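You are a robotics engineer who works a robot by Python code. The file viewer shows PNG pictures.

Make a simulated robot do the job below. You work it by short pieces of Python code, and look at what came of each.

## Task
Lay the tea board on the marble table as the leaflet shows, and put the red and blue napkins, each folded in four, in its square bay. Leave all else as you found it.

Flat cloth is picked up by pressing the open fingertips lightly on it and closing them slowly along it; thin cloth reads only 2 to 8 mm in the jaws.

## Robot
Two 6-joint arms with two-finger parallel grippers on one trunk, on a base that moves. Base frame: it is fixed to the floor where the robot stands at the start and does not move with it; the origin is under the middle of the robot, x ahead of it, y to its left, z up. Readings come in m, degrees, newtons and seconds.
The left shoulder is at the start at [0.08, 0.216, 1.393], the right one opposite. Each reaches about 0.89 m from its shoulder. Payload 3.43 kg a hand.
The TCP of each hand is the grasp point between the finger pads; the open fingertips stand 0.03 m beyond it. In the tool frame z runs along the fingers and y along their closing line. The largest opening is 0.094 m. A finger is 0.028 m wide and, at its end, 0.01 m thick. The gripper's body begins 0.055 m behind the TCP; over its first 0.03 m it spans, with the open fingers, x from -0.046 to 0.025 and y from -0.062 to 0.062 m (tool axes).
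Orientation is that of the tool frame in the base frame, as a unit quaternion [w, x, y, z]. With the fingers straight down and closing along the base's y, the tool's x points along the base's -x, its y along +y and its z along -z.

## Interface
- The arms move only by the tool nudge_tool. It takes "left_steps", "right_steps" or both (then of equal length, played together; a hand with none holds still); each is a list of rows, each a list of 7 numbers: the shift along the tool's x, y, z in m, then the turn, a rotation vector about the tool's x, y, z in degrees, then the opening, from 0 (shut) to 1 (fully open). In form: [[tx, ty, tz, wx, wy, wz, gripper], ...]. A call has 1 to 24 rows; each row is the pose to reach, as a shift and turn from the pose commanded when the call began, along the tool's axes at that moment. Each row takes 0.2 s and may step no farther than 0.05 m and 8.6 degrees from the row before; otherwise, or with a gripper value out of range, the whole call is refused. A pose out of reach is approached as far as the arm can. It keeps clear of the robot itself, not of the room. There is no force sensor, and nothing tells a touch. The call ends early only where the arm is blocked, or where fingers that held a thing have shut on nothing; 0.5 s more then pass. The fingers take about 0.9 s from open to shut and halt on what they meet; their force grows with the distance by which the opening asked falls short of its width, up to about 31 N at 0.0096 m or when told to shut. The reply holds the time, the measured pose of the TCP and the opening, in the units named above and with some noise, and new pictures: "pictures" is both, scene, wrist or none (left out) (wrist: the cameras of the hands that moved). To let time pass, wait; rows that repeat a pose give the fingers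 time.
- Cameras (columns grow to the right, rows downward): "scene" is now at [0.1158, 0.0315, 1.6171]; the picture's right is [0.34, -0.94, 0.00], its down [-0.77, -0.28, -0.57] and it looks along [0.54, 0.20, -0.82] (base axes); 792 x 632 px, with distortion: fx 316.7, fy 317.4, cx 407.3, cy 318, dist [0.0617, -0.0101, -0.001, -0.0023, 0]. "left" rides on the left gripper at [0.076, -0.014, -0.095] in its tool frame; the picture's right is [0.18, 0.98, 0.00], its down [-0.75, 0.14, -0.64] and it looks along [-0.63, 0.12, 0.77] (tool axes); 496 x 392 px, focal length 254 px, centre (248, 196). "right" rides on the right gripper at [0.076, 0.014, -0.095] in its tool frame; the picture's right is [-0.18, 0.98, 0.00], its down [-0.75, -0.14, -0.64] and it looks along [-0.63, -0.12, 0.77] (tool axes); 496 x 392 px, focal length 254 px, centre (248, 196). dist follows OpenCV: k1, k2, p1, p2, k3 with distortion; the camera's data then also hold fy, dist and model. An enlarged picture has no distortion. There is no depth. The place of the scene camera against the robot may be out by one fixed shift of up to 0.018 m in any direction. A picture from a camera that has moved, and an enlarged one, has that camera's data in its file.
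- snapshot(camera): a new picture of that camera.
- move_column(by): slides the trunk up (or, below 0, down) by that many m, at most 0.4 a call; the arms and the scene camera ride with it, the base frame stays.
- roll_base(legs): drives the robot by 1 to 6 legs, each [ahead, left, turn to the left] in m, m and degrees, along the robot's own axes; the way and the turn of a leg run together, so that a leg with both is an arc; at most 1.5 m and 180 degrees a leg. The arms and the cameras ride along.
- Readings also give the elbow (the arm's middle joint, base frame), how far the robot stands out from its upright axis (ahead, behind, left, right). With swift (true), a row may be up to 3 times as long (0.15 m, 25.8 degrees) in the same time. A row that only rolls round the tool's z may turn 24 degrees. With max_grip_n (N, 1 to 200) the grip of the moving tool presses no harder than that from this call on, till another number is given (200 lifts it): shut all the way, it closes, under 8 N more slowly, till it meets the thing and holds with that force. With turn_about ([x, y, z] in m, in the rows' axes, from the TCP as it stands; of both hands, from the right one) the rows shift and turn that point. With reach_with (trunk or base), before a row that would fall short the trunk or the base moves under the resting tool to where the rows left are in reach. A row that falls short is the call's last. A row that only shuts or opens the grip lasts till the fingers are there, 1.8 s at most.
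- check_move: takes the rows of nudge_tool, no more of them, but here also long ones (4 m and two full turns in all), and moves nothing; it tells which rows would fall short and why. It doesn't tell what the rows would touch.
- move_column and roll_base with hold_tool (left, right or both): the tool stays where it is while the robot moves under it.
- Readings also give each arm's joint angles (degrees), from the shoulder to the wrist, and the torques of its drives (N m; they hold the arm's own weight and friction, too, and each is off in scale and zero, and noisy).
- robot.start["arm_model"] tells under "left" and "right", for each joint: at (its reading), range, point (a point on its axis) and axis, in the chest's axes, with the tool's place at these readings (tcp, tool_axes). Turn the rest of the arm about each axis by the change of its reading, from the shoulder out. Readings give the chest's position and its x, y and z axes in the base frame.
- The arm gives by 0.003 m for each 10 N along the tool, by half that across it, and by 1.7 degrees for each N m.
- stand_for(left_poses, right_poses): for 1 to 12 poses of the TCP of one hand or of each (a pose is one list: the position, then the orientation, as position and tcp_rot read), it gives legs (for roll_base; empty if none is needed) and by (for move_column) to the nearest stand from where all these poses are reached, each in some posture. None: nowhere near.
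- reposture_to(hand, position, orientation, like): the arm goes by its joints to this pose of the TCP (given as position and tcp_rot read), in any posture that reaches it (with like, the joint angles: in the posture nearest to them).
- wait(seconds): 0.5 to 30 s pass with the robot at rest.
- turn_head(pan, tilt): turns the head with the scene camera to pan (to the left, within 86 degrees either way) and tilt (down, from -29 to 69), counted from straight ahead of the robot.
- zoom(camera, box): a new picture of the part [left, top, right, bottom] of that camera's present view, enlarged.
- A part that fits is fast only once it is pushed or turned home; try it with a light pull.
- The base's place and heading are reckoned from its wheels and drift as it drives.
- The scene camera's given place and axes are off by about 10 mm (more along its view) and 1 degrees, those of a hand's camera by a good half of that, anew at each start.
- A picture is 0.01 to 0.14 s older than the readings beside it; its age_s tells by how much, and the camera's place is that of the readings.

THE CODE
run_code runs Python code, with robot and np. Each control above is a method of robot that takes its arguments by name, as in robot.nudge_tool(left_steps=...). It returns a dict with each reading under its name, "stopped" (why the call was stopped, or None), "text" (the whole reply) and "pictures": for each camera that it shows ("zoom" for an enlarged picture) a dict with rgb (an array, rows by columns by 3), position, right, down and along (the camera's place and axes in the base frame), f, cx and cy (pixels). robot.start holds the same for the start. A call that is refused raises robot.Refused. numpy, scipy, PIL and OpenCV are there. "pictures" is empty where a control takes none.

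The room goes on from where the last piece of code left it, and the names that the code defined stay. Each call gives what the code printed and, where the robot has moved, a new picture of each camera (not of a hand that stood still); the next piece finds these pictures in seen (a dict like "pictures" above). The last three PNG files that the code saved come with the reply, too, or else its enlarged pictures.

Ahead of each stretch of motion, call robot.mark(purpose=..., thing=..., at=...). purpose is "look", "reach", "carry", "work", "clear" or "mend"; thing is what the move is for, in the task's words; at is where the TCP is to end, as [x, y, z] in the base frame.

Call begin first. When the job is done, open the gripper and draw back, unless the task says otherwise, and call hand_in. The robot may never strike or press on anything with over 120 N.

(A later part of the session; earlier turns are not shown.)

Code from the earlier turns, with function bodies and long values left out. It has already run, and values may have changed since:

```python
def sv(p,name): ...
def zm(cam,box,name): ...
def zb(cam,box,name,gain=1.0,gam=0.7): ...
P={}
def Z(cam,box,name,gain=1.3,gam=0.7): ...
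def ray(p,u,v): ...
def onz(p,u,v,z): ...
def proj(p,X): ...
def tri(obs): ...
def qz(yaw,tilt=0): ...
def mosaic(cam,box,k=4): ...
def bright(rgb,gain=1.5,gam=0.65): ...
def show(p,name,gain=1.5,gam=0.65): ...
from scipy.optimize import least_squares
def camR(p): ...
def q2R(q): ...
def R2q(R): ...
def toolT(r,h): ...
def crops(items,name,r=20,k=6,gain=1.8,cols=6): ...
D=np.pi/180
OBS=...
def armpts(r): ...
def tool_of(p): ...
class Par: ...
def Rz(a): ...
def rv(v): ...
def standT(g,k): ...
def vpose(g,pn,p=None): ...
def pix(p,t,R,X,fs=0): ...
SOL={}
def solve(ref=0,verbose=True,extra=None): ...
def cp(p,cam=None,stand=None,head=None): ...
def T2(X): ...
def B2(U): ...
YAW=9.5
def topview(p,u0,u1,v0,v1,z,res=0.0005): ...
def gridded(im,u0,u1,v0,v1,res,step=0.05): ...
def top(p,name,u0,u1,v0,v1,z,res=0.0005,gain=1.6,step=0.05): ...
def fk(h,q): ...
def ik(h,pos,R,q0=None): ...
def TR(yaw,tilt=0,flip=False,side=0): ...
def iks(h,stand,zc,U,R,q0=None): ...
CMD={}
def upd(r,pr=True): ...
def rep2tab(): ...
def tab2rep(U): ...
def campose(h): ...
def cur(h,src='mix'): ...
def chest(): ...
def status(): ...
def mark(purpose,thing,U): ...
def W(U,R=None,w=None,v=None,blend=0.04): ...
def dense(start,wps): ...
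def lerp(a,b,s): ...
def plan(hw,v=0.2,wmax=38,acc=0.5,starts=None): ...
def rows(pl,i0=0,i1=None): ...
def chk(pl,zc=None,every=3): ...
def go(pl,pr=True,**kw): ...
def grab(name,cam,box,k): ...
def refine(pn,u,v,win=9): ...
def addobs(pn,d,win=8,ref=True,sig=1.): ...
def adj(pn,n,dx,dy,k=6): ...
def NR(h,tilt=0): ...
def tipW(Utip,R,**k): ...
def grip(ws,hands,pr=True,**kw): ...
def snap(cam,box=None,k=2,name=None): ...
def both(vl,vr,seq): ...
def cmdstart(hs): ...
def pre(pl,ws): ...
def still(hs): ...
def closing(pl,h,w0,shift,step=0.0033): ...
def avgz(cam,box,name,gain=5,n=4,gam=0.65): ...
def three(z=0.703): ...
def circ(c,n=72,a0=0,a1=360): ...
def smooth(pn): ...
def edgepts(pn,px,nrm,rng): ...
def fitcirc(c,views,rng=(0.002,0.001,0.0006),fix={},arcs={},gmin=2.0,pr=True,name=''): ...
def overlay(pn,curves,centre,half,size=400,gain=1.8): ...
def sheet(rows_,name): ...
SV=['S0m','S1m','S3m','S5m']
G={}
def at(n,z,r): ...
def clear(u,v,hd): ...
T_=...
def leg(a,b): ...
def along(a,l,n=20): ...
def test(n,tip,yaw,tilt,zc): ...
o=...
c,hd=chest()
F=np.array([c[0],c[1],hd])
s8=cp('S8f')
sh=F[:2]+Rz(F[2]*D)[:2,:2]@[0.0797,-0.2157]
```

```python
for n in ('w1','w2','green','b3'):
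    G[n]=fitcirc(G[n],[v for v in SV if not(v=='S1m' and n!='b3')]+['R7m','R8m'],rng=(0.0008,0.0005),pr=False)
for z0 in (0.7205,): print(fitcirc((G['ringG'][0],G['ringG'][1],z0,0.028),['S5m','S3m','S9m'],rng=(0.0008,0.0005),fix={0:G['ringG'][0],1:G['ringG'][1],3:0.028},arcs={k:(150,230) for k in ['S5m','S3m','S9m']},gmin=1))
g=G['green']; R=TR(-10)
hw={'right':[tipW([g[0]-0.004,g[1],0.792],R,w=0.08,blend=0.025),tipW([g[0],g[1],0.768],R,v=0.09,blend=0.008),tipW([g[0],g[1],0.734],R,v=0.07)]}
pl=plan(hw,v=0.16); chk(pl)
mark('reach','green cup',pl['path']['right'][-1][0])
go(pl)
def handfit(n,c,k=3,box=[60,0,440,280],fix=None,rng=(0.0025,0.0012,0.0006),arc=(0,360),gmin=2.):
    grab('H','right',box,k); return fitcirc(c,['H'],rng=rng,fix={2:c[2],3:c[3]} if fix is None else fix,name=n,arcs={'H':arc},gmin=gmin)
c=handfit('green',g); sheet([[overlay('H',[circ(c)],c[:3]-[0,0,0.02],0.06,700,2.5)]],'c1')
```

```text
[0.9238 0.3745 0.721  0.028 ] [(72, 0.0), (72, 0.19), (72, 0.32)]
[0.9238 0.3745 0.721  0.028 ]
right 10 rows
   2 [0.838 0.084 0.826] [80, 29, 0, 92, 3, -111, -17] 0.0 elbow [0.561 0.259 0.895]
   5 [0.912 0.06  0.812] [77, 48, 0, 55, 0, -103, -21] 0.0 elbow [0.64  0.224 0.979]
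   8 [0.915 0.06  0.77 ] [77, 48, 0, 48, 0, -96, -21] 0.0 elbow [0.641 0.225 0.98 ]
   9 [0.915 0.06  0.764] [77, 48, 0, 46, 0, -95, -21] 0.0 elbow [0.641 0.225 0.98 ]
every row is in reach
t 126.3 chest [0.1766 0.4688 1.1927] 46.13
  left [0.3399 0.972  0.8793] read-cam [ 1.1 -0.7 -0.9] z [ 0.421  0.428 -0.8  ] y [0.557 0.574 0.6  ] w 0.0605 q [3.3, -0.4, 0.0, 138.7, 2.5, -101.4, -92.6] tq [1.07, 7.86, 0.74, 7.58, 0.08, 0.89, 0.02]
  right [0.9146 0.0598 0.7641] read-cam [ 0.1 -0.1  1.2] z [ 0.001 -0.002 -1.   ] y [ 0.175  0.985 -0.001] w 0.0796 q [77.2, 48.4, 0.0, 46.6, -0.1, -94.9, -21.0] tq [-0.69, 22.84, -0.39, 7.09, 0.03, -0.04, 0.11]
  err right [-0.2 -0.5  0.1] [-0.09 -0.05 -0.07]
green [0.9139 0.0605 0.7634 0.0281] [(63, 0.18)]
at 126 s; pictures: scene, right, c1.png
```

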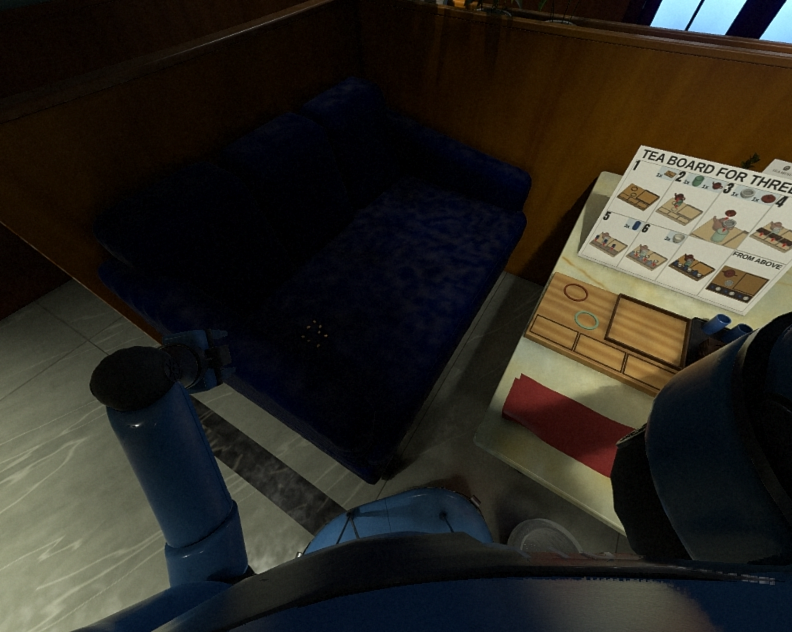

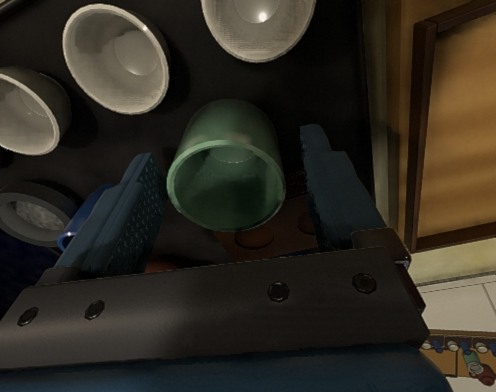

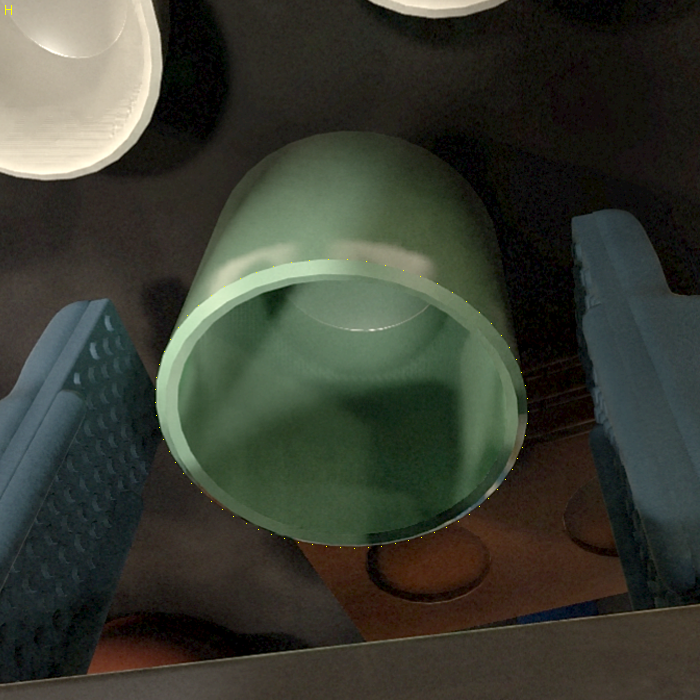

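```python
ZB=0.721; ZT=0.7034
def tips(h='right'):
    t,R=cur(h); return t+0.03*R[:,2]
mark('carry','green cup',[0.9238,0.3745,0.7816])
grip([0.0],['right'],max_grip_n=15)
c=handfit('green',g); off=c[:3]-tips(); print('off',off)
R=TR(-10); t0=tips(); rg=G['ringG']; zp=t0[2]+ZB-ZT
hw={'right':[tipW(t0+[0,0,0.052],R,v=0.12,blend=0.02),tipW([rg[0]-off[0],rg[1]-off[1]-0.004,zp+0.032],R,blend=0.02),tipW([rg[0]-off[0],rg[1]-off[1],zp+0.009],R,v=0.06)]}
pl=plan(hw,v=0.18,acc=0.4); chk(pl)
```

```text
t 127.9 chest [0.1767 0.4687 1.1927] 46.13
  left [0.34   0.972  0.8793] read-cam [ 1.  -0.7 -0.9] z [ 0.421  0.428 -0.8  ] y [0.557 0.574 0.6  ] w 0.0605 q [3.3, -0.4, 0.0, 138.7, 2.5, -101.5, -92.6] tq [0.84, 7.71, 0.82, 7.63, 0.05, 0.87, 0.09]
  right [0.9144 0.0595 0.7639] read-cam [ 0.1 -0.1  1.1] z [ 0.    -0.002 -1.   ] y [ 0.175  0.985 -0.002] w 0.0558 q [77.2, 48.4, 0.0, 46.5, -0.1, -94.9, -21.0] tq [-0.14, 23.78, -0.31, 7.15, 0.0, -0.1, 0.06]
green [0.9134 0.0596 0.7634 0.0281] [(55, 0.09)]
off [-0.0011  0.0001  0.0296]
right 14 rows
   2 [0.915 0.071 0.815] [76, 48, 0, 57, 0, -105, -20] 0.0 elbow [0.641 0.23  0.976]
   5 [0.918 0.177 0.815] [67, 39, 0, 72, 0, -112, -11] 0.0 elbow [0.63  0.286 0.936]
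   8 [0.922 0.283 0.814] [56, 35, 0, 80, 0, -115, 0] 0.0002 elbow [0.623 0.335 0.918]
   9 [0.923 0.318 0.814] [52, 34, 0, 81, 0, -115, 4] 0.002 elbow [0.622 0.351 0.915]
   10 [0.924 0.35  0.814] [49, 34, 0, 81, 0, -115, 7] 0.0026 elbow [0.622 0.365 0.914]
   11 [0.925 0.37  0.808] [47, 34, 0, 81, 0, -115, 9] 0.0 elbow [0.621 0.374 0.913]
   13 [0.925 0.374 0.79 ] [46, 33, 0, 79, 0, -112, 10] 0.0 elbow [0.617 0.376 0.91 ]
right hand would fall short: row 11 (row 11: joint 5 at its end (1 is at the shoulder); short by 0.032 m and 0.0 degrees; another posture of the arm reaches the last pose; with reach_with the robot looks for a place from which the rows are in reach)
at 128 s; pictures: scene, right, 803_zoom.png, 804_zoom.png, 805_zoom.png
```

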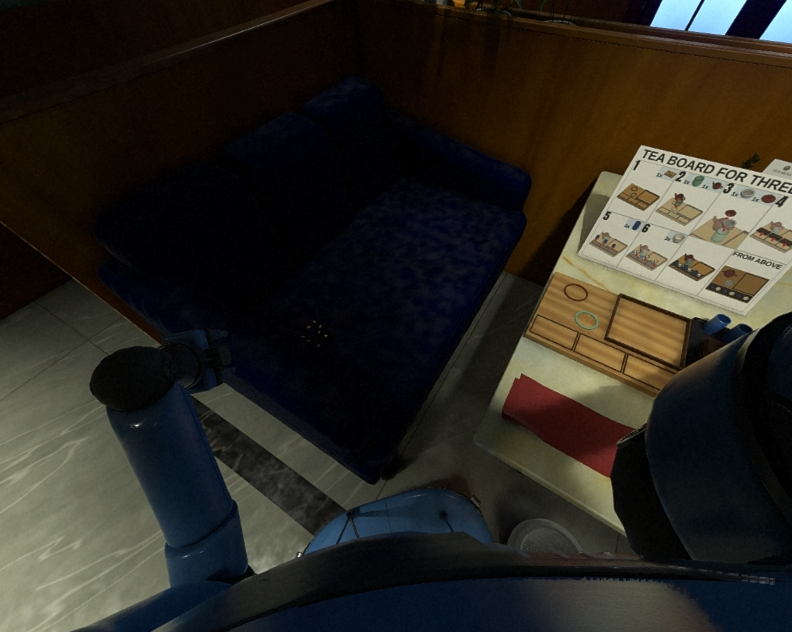

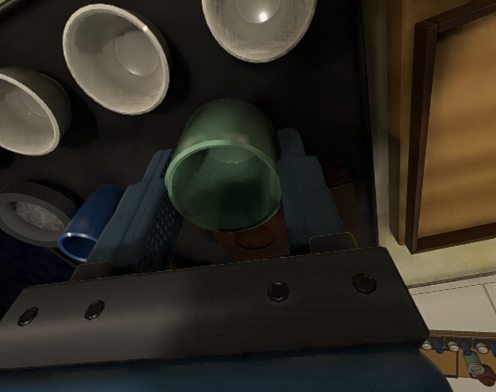

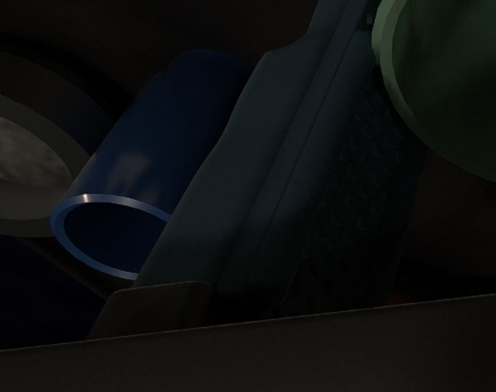

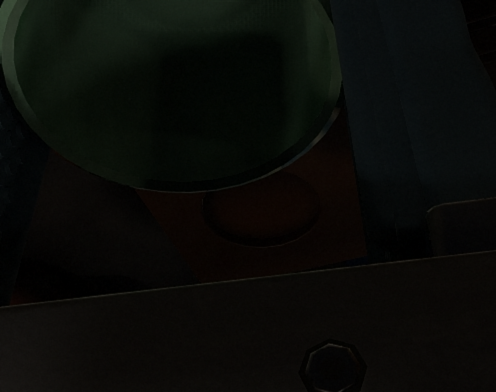

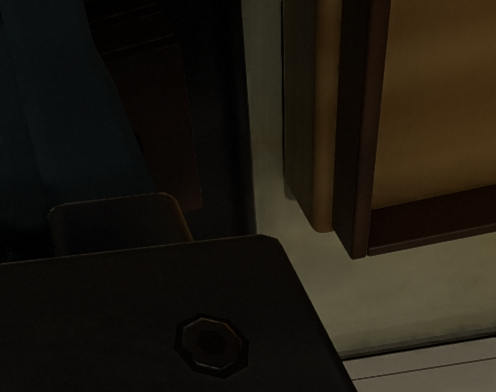

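```python
hw={'right':[tipW(t0+[0,0,0.050],R,v=0.12,blend=0.015),tipW([0.945,0.24,0.779],R,blend=0.06),tipW([rg[0]-off[0]+0.003,rg[1]-off[1]-0.004,0.773],R,blend=0.01),tipW([rg[0]-off[0],rg[1]-off[1],zp+0.008],R,v=0.06)]}
pl=plan(hw,v=0.18,acc=0.4); chk(pl,every=2)
ok=robot.check_move(**rows(pl))['text'].startswith('every')
if ok:
    go(pl)
    tt=tips(); c=handfit('green',np.r_[tt+off,0.0281]); 
    c2=fitcirc(rg,['H'],rng=(0.002,0.001,0.0006),fix={2:rg[2],3:rg[3]},arcs={'H':(120,240)},name='ring')
    sheet([[overlay('H',[circ(c),circ(c2),circ((c[0],c[1],c[2]-0.06,0.0215))],c[:3]-[0,0,0.035],0.06,700,2.5),overlay(grab('S','scene',[550,270,630,350],6) and 'S',[circ(c),circ(rg),circ((c[0],c[1],c[2]-0.06,0.0215))],c[:3]-[0,0,0.035],0.06,700,2.5)]],'c1')
```

```text
right 14 rows
   1 [0.914 0.06  0.792] [77, 48, 0, 51, 0, -100, -21] 0.0 elbow [0.641 0.224 0.98 ]
   3 [0.922 0.102 0.813] [73, 46, 0, 60, 0, -106, -17] 0.0 elbow [0.641 0.246 0.966]
   5 [0.933 0.17  0.811] [67, 42, 0, 67, 0, -109, -11] 0.0 elbow [0.641 0.281 0.949]
   7 [0.941 0.238 0.809] [60, 40, 0, 71, 0, -110, -4] 0.0 elbow [0.639 0.314 0.937]
   9 [0.936 0.307 0.806] [53, 37, 0, 76, 0, -112, 3] 0.0 elbow [0.631 0.346 0.924]
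   11 [0.929 0.363 0.803] [48, 34, 0, 79, 0, -114, 9] 0.0 elbow [0.623 0.371 0.915]
   13 [0.925 0.374 0.789] [46, 33, 0, 79, 0, -112, 10] 0.0 elbow [0.617 0.376 0.91 ]
every row is in reach
t 131.1 chest [0.1768 0.4689 1.1927] 46.13
  left [0.34   0.972  0.8792] read-cam [ 1.1 -0.7 -0.8] z [ 0.421  0.428 -0.8  ] y [0.557 0.574 0.6  ] w 0.0605 q [3.3, -0.4, 0.0, 138.7, 2.5, -101.4, -92.6] tq [0.91, 7.35, 0.98, 7.64, 0.07, 0.94, 0.07]
  right [0.925  0.3749 0.7896] read-cam [ 0.1 -0.   1.2] z [-0.    -0.002 -1.   ] y [ 0.174  0.985 -0.002] w 0.0558 q [46.3, 33.3, 0.0, 79.0, -0.1, -112.3, 9.8] tq [-0.36, 20.08, -0.26, 6.78, 0.06, -0.03, 0.13]
  err right [0.1 0.4 0.2] [-0.09  0.02 -0.04]
green [0.9249 0.3753 0.7892 0.0281] [(39, 0.08)]
ring [0.9224 0.3743 0.7237 0.028 ] [(69, 0.03)]
at 131 s; pictures: scene, right, c1.png
```

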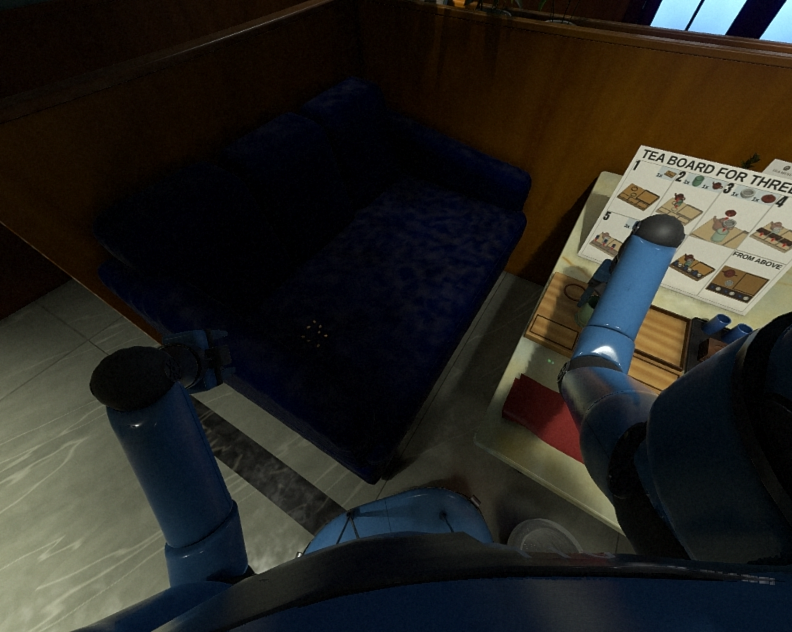

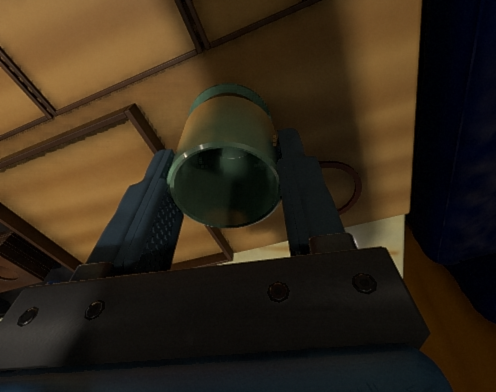

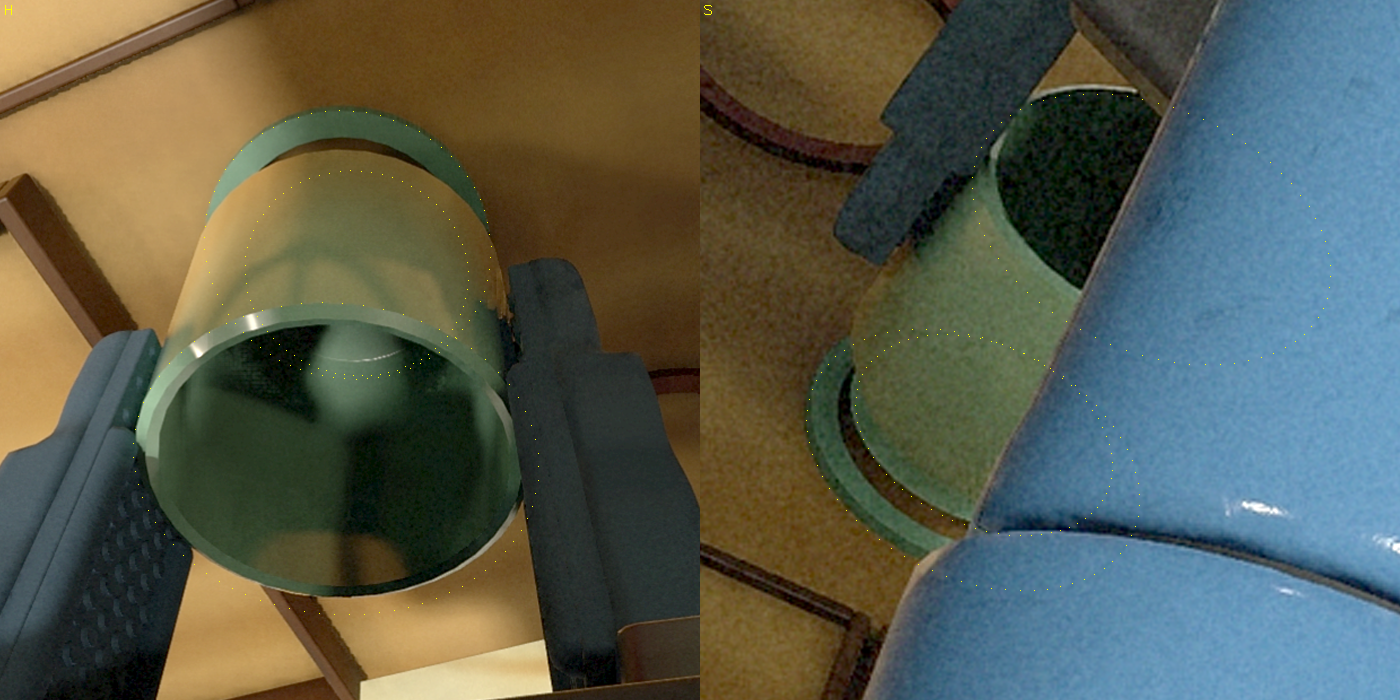

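```python
c=fitcirc((0.9235,0.375,0.7855,0.028),['H'],rng=(0.003,0.0015,0.0008,0.0005),fix={3:0.028},name='rim H')
ci=fitcirc((c[0],c[1],c[2],0.0248),['H'],rng=(0.001,0.0005),fix={3:0.0248},name='rim inner')
print('off',c[:3]-tips())
c3=fitcirc(c,['H','S'],rng=(0.0012,0.0006),fix={3:0.028},arcs={'S':(10,140)},name='rim H+S')
sheet([[overlay('H',[circ(c),circ(c2),circ((c[0],c[1],c[2]-0.06,0.0215)),circ((c[0],c[1],c[2]-0.048,0.028))],c[:3]-[0,0,0.035],0.06,700,2.5),overlay('S',[circ(c),circ(rg),circ((c[0],c[1],c[2]-0.06,0.0215))],c[:3]-[0,0,0.035],0.06,700,2.5)]],'c1')
```

```text
rim H [0.9276 0.373  0.7826 0.028 ] [(57, 0.13)]
rim inner [0.9262 0.3737 0.7845 0.0248] [(54, 0.16)]
off [ 0.0026 -0.0018  0.0229]
rim H+S [0.9275 0.3733 0.7828 0.028 ] [(59, 0.17), (37, 0.26)]
at 131 s; pictures: c1.png
```

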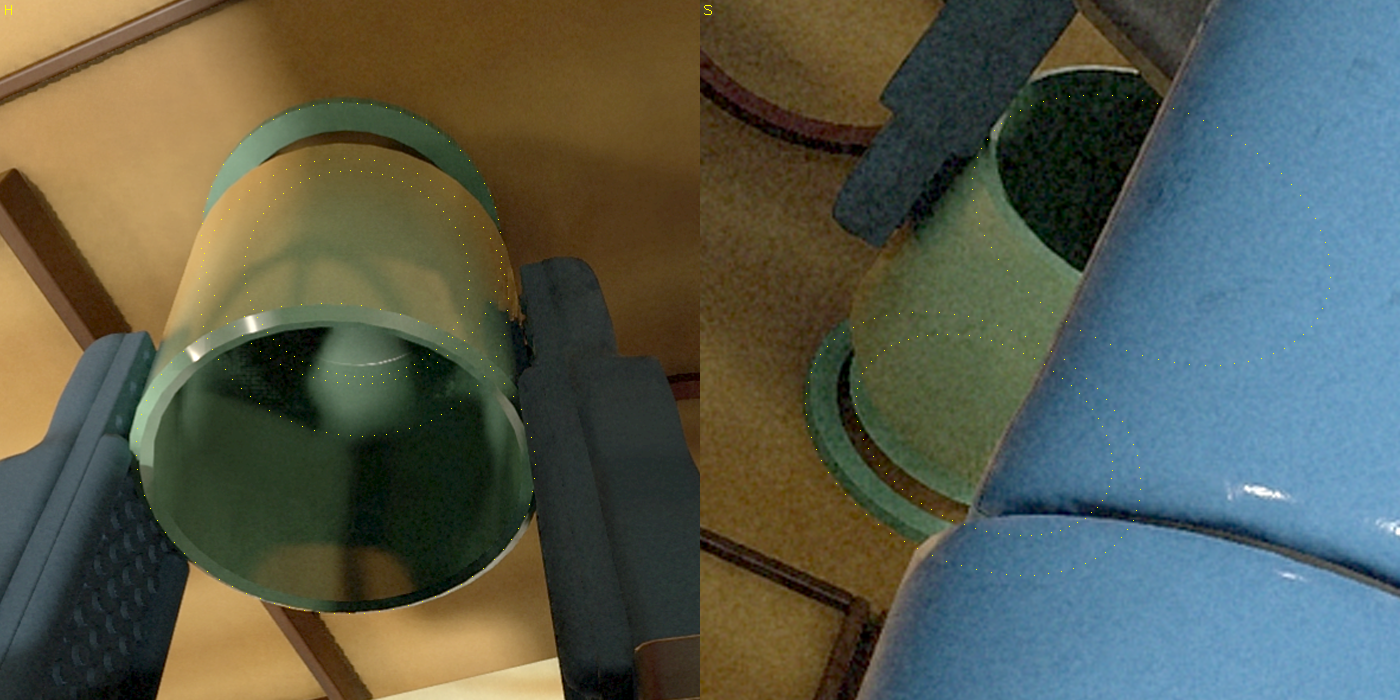

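```python
def circ(c,n=72,a0=0,a1=360,dz=0,r=None):
    a=np.linspace(a0,a1,n,endpoint=(a1-a0<360))*D; r=c[3] if r is None else r
    X=np.c_[r*np.cos(a),r*np.sin(a),np.full(n,dz)]
    if len(c)>4: X=X@rv([-c[5]*10,c[4]*10,0]).T     # c[4],c[5]: lean towards +u,+v in units of 10 rad
    return (X+np.array(c[:3]))@Rz(YAW*D).T
def lean(c): return np.round(np.array(c[4:6])*10/D,1)
for a0 in (0,0.008,0.016):
    c=fitcirc((0.927,0.3745,0.786,0.028,a0,0),['H','S'],rng=(0.0025,0.0015,0.0008,0.0005),fix={3:0.028},arcs={'S':(-10,150)},name='tilt'); print(lean(c))
c=fitcirc(c,['H'],rng=(0.0008,0.0005),fix={3:0.028},name='tilt H'); print(lean(c))
cur_=[circ(c),circ(c,r=0.0248),circ(c,dz=-0.06,r=0.0215),circ(c,dz=-0.046)]
sheet([[overlay('H',cur_,c[:3]-[0,0,0.025],0.05,750,2.5),overlay('S',cur_,c[:3]-[0,0,0.03],0.05,750,2.5)]],'c1')
```

```text
tilt [0.9324 0.3715 0.7797 0.028  0.     0.    ] [(46, 0.12), (32, 0.23)]
[0. 0.]
tilt [0.93   0.3725 0.7821 0.028  0.008  0.    ] [(57, 0.1), (35, 0.31)]
[4.6 0. ]
tilt [0.9289 0.3733 0.7846 0.028  0.016  0.    ] [(39, 0.21), (43, 0.15)]
[9.2 0. ]
tilt H [0.9287 0.3737 0.7852 0.028  0.016  0.    ] [(42, 0.21)]
[9.2 0. ]
at 131 s; pictures: c1.png
```

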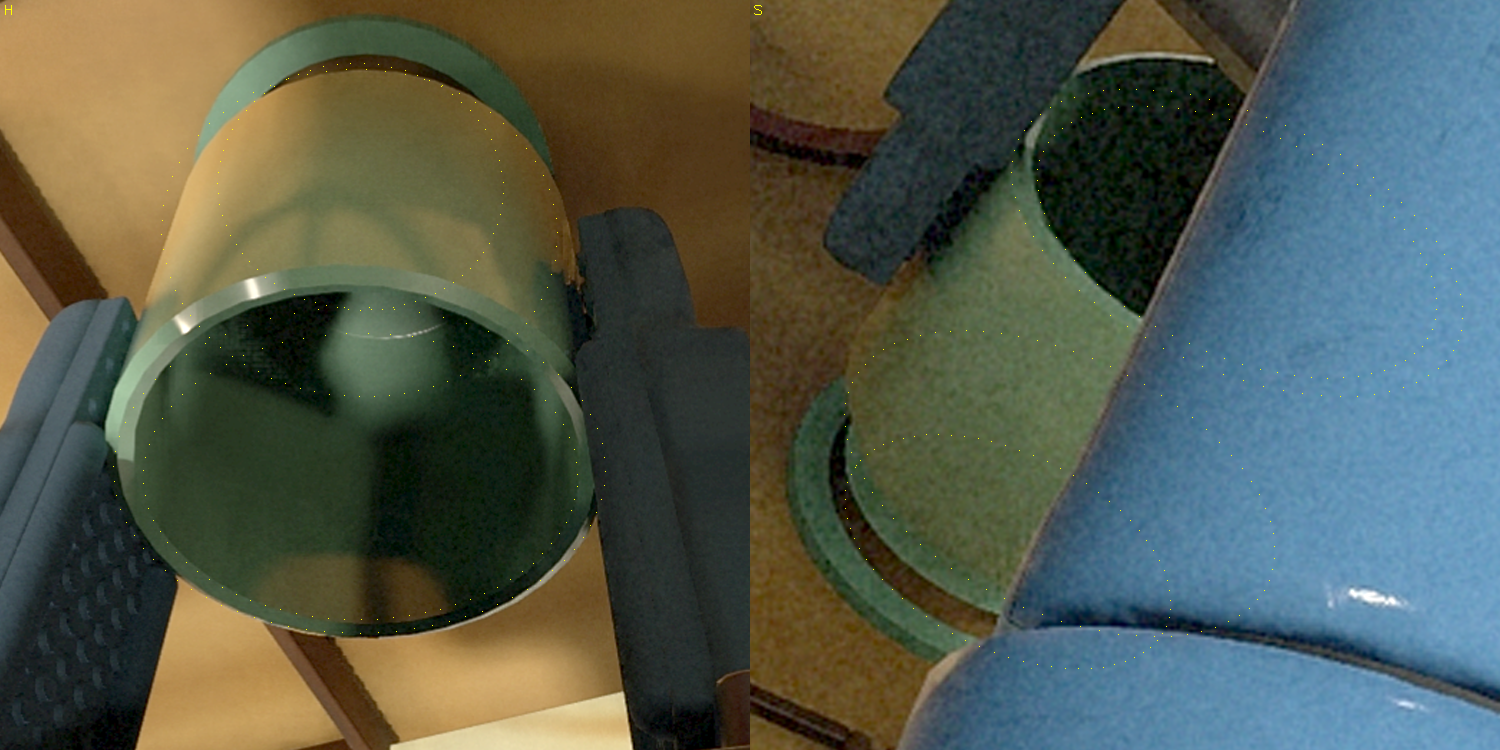

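```python
def unov(pn,centre,half,size,pts):
    p=cp(pn); X=B2(centre); u,v=proj(p,X)[0]; sc=p['f']/((X-p['position'])@p['along']); k=size/(2*half*sc)
    return (np.array(pts,float)-size/2)/k+[u,v]
def fitpts(c,obs,fix={}):
    c=np.array(c,float); free=[k for k in range(len(c)) if k not in fix]
    for k,v in fix.items(): c[k]=v
    def res(x):
        cc=c.copy(); cc[free]=x; out=[]
        for pn,pts,kw in obs:
            p=cp(pn); X=circ(cc,360,**kw); px=proj(p,X); sc=p['f']/((X.mean(0)-p['position'])@p['along'])
            for q in pts:
                j=np.argmin(np.linalg.norm(px-q,axis=1)); t=px[(j+1)%360]-px[j-1]; t/=np.linalg.norm(t)
                out.append(((q-px[j])@[t[1],-t[0]])/sc*1000)
        return np.array(out)
    s=least_squares(res,c[free],x_scale=0.001,diff_step=None); c[free]=s.x; print(c.round(4),lean(c) if len(c)>4 else '','rms',np.sqrt(np.mean(s.fun**2)).round(2)); return c
ph=unov('H',c[:3]-[0,0,0.025],0.05,750,[(107,430),(135,350),(183,310),(250,278),(340,265),(450,280),(520,320),(560,560),(480,615),(360,637),(250,615),(170,570),(120,495)])
phi=unov('H',c[:3]-[0,0,0.025],0.05,750,[(134,440),(160,365),(250,300),(340,285),(450,300),(530,350),(565,410)])
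ps=unov('S',c[:3]-[0,0,0.03],0.05,750,[(465,58),(400,53),(340,62),(280,125),(272,170),(290,235),(340,295),(385,332)])
c0=np.r_[tips()+off,0.028,0,0]
cH=fitpts(c0,[('H',ph,{}),('H',phi,dict(r=0.0248))],{3:0.028}); cB=fitpts(c0,[('H',ph,{}),('H',phi,dict(r=0.0248)),('S',ps,{})],{3:0.028}); cS=fitpts(c0,[('S',ps,{})],{3:0.028,4:0,5:0,1:0.375})
print(c0)
c=cB
cur_=[circ(c),circ(c,r=0.0248),circ(c,dz=-0.06,r=0.0215),circ(c,dz=-0.046)]
sheet([[overlay('H',cur_,c[:3]-[0,0,0.025],0.05,750,2.5),overlay('S',cur_,c[:3]-[0,0,0.03],0.05,750,2.5)]],'c1')
```

```text
[0.9256 0.3744 0.7853 0.028  0.004  0.0004] [2.3 0.2] rms 0.41
[ 0.9219  0.377   0.7924  0.028   0.0079 -0.0119] [ 4.5 -6.8] rms 1.2
[0.9222 0.375  0.7956 0.028  0.     0.    ] [0. 0.] rms 0.44
[0.9239 0.3749 0.7892 0.028  0.     0.    ]
at 131 s; pictures: c1.png
```

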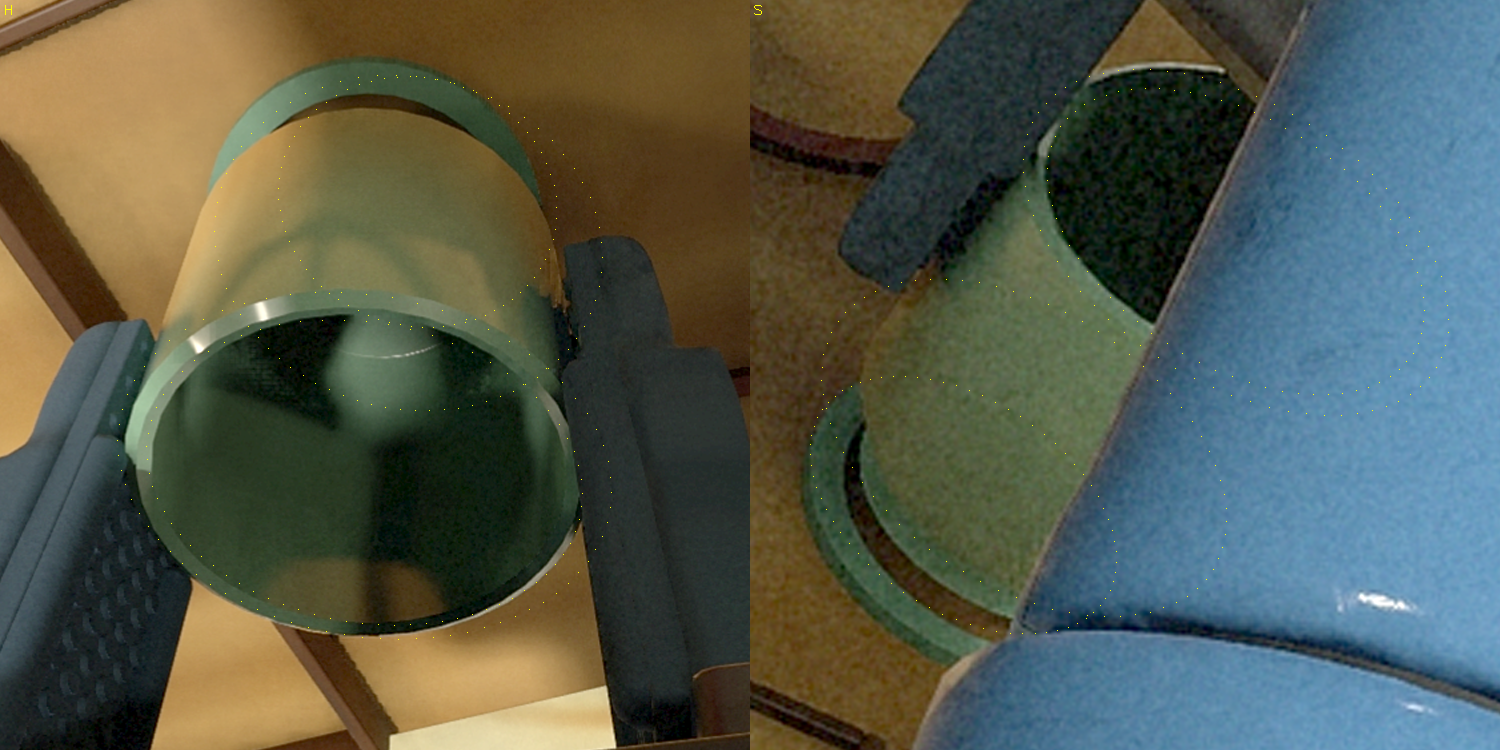

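```python
status()
```

```text
t 131.1 chest [0.1768 0.4689 1.1927] 46.13
  left [0.34   0.972  0.8792] read-cam [ 1.1 -0.7 -0.8] z [ 0.421  0.428 -0.8  ] y [0.557 0.574 0.6  ] w 0.0605 q [3.3, -0.4, 0.0, 138.7, 2.5, -101.4, -92.6] tq [0.91, 7.35, 0.98, 7.64, 0.07, 0.94, 0.07]
  right [0.925  0.3749 0.7896] read-cam [ 0.1 -0.   1.2] z [-0.    -0.002 -1.   ] y [ 0.174  0.985 -0.002] w 0.0558 q [46.3, 33.3, 0.0, 79.0, -0.1, -112.3, 9.8] tq [-0.36, 20.08, -0.26, 6.78, 0.06, -0.03, 0.13]
at 131 s; pictures: none, as the robot has not moved
```

```python
print(G); print(SV)
from PIL import Image
a=robot.snapshot(camera='right')['pictures']['right']['rgb']; Image.fromarray(a).resize((992,784),Image.LANCZOS).save('h.png')
a=robot.snapshot(camera='scene')['pictures']['scene']['rgb']; Image.fromarray(a).resize((1188,948),Image.LANCZOS).save('s.png')
```

```text
{'b1': array([1.0658, 0.1092, 0.7527, 0.015 ]), 'b2': array([1.0578, 0.0674, 0.7528, 0.015 ]), 'b3': array([ 0.9316, -0.0492,  0.7534,  0.0151]), 'green': array([0.9148, 0.0604, 0.7634, 0.0281]), 'pot': array([ 1.0335, -0.0626,  0.759 ,  0.0229]), 'w1': array([0.853 , 0.0991, 0.7332, 0.0221]), 'w2': array([0.853 , 0.033 , 0.7333, 0.0222]), 'w3': array([ 0.8531, -0.0331,  0.7333,  0.0221]), 'strainer': array([ 0.9185, -0.1011,  0.7251,  0.029 ]), 'lid': array([ 0.8532, -0.1012,  0.7132,  0.0236]), 'ringR': array([1.0042, 0.422 , 0.7237, 0.031 ]), 'ringG': array([0.9238, 0.3745, 0.7237, 0.028 ]), 'potin': array([ 1.0324, -0.0619,  0.7595,  0.0198]), 'greenin': array([0.9141, 0.0607, 0.7638, 0.0248]), 'ringRin': array([1.0032, 0.4221, 0.724 , 0.0264]), 'ringGin': array([0.9232, 0.3748, 0.7238, 0.0233]), 'recL': array([0.9806, 0.0981, 0.7361, 0.0144]), 'recR': array([0.9809, 0.0511, 0.7357, 0.0147])}
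['S0m', 'S1m', 'S3m', 'S5m']
at 131 s; pictures: h.png, s.png
```

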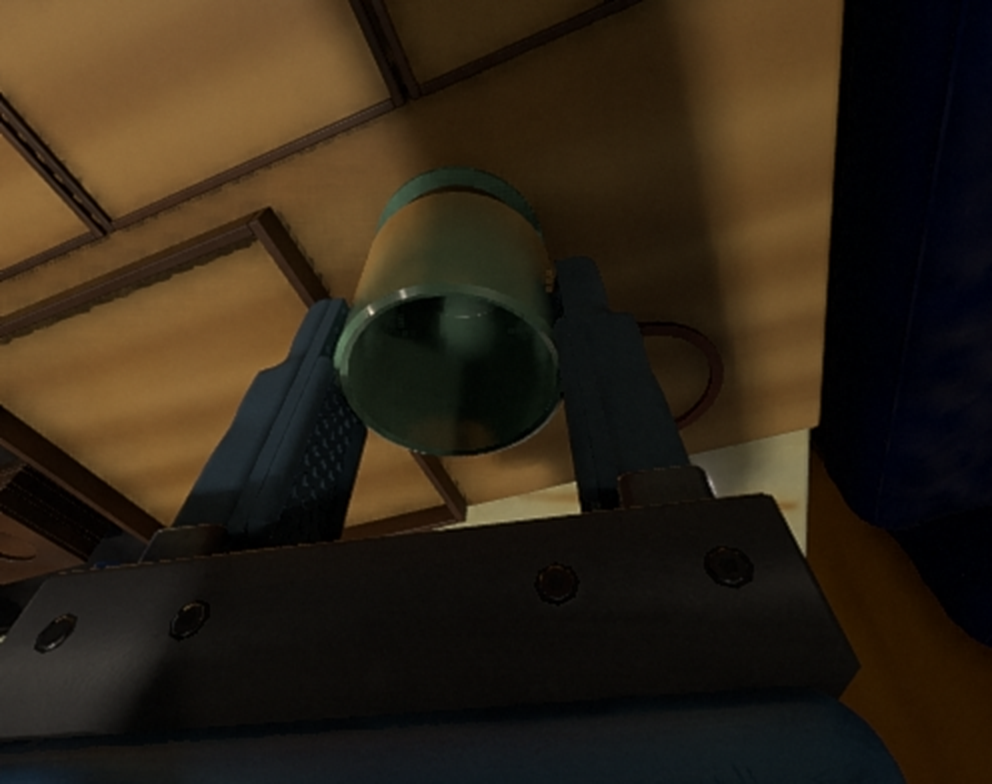

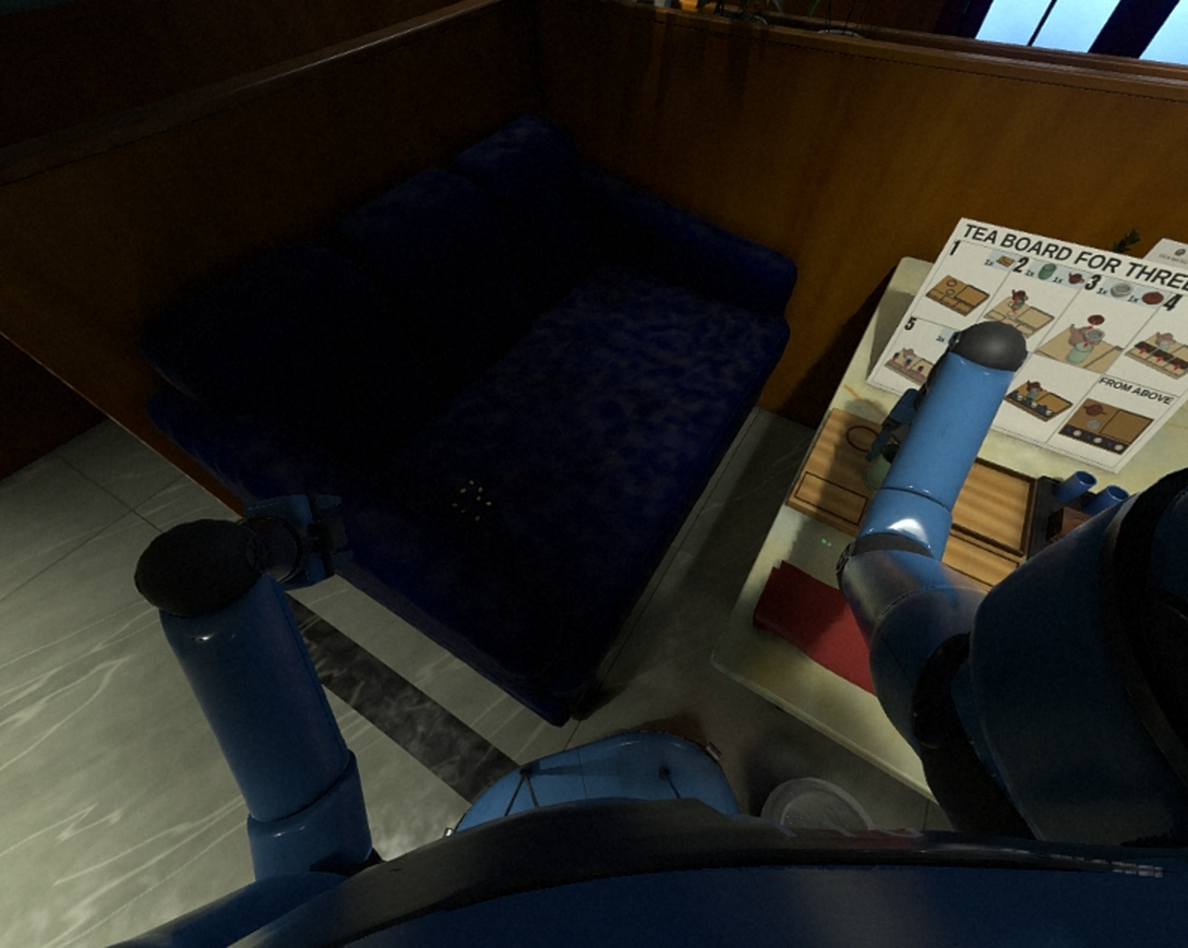

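```python
p=avgz('right',[150,70,310,197],'z1',gain=2.2,n=4)
print(G['ringG'],G['ringGin'],tips(),off,zp)
grab('H','right',[140,60,320,250],3)
c=np.array([0.9256,0.3744,0.7853,0.028])
rg_=np.array([0.9224,0.3743,0.7237,0.028])
ims=[overlay('H',[circ(c),circ(c,r=0.0248),circ(rg_),circ(rg_,r=0.0233)],[0.924,0.3745,0.76],0.055,size=800,gain=2.5)]
sheet([ims],'o')
```

```text
[0.9238 0.3745 0.7237 0.028 ] [0.9232 0.3748 0.7238 0.0233] [0.925  0.3748 0.7596] [-0.0011  0.0001  0.0296] 0.7514525975699782
at 131 s; pictures: z1.png, o.png
```

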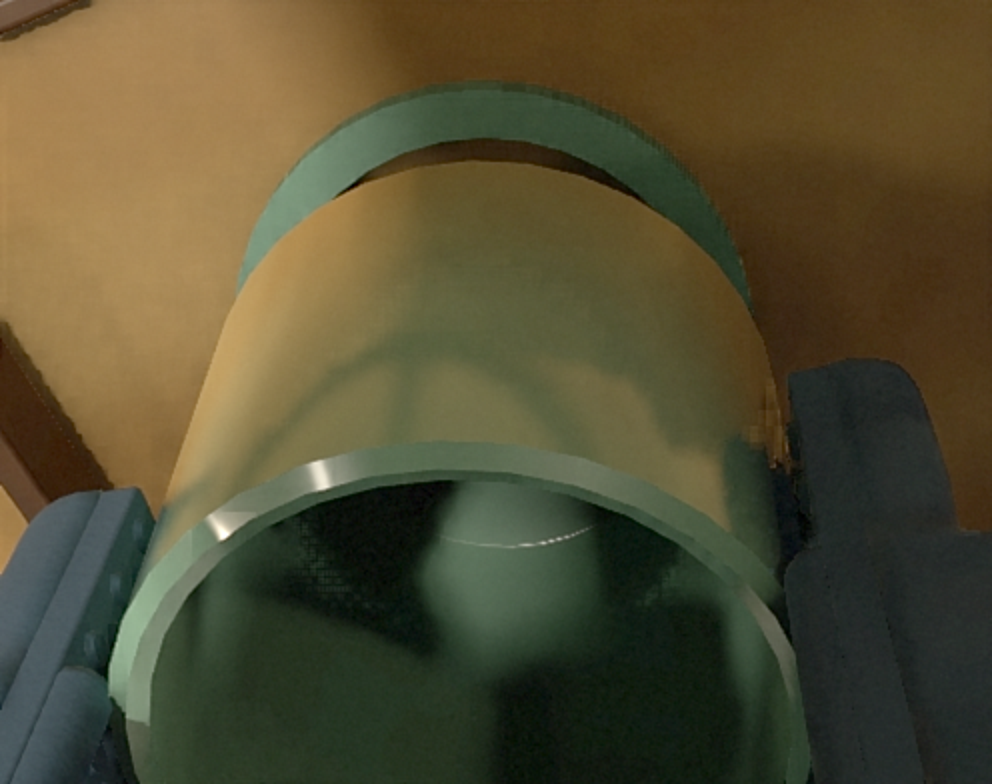

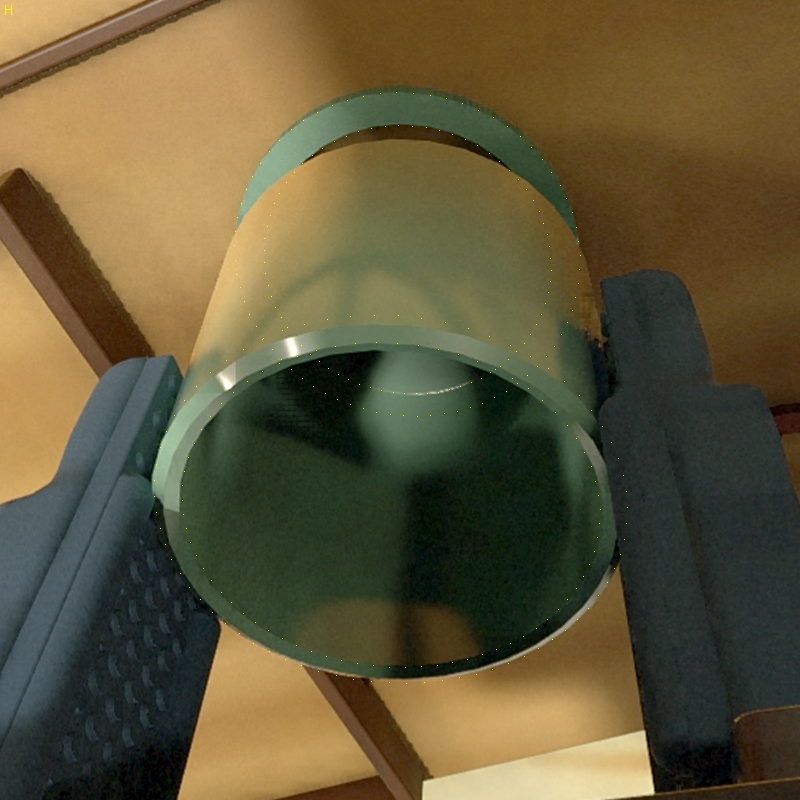

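```python
R=TR(-10)
t0=CMD['right'][0]; print(t0, cur('right')[0])
tgt=np.array([t0[0]-0.0006,t0[1]-0.0002,zp+0.03-0.0003])
mark('carry','green cup into the green ring',tgt)
pl=plan({'right':[W(tgt,CMD['right'][1],v=0.015)]},starts=cmdstart(['right']))
r=go(pl)
p=avgz('right',[150,70,310,197],'z1',gain=2.2,n=4)
```

```text
[0.9249 0.3744 0.7895] [0.925  0.3749 0.7896]
t 131.9 chest [0.1762 0.4689 1.1928] 46.13
  left [0.3396 0.9721 0.8794] read-cam [ 1.1 -0.8 -0.9] z [ 0.422  0.428 -0.8  ] y [0.557 0.574 0.601] w 0.0605 q [3.3, -0.4, 0.0, 138.6, 2.5, -101.4, -92.6] tq [0.82, 7.28, 0.72, 7.21, 0.03, 1.03, 0.07]
  right [0.9244 0.3748 0.7842] read-cam [ 0.1 -0.2  1.1] z [ 0.004 -0.003 -1.   ] y [ 0.175  0.985 -0.002] w 0.0558 q [46.3, 32.8, 0.0, 78.6, -0.2, -111.3, 9.8] tq [-1.2, 17.74, -0.34, 5.12, 0.37, 0.01, 0.08]
  err right [0.1 0.6 3. ] [-0.18 -0.24 -0.09]
at 132 s; pictures: scene, right, z1.png
```

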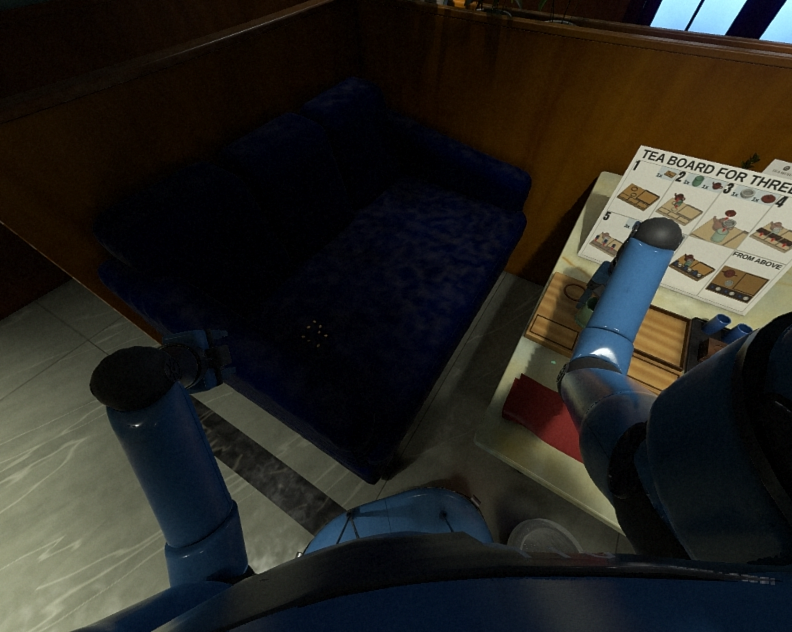

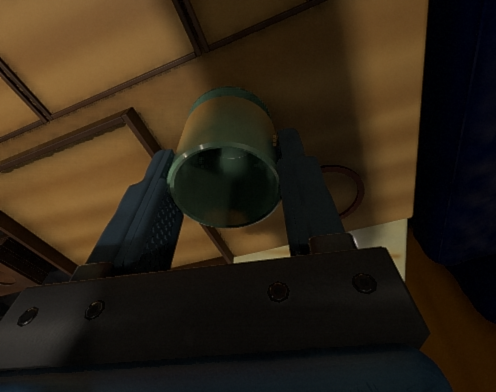

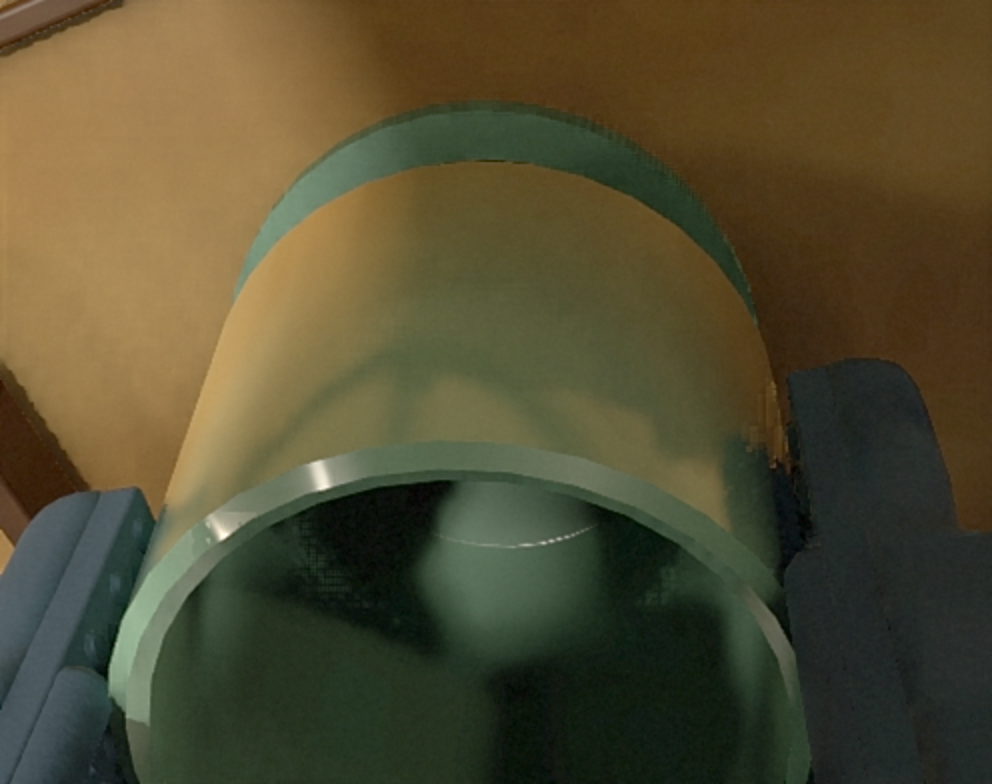

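```python
p=avgz('scene',[560,275,626,328],'z2',gain=3.5,n=8)
grab('H2','right',[140,60,320,250],3)
rg2=fitcirc([0.9224,0.3743,0.7237,0.0233],['H'],rng=(0.001,0.0006),fix={2:0.7237,3:0.0233},arcs={'H':(140,200)},name='ringin H')
ims=[overlay('H2',[circ(rg_),circ(rg_,r=0.0233)],[0.915,0.3745,0.73],0.04,size=900,gain=2.5)]
sheet([ims],'o')
print(tips())
```

```text
ringin H [0.9222 0.3744 0.7237 0.0233] [(71, 0.04)]
[0.9246 0.3747 0.7542]
at 132 s; pictures: z2.png, o.png
```

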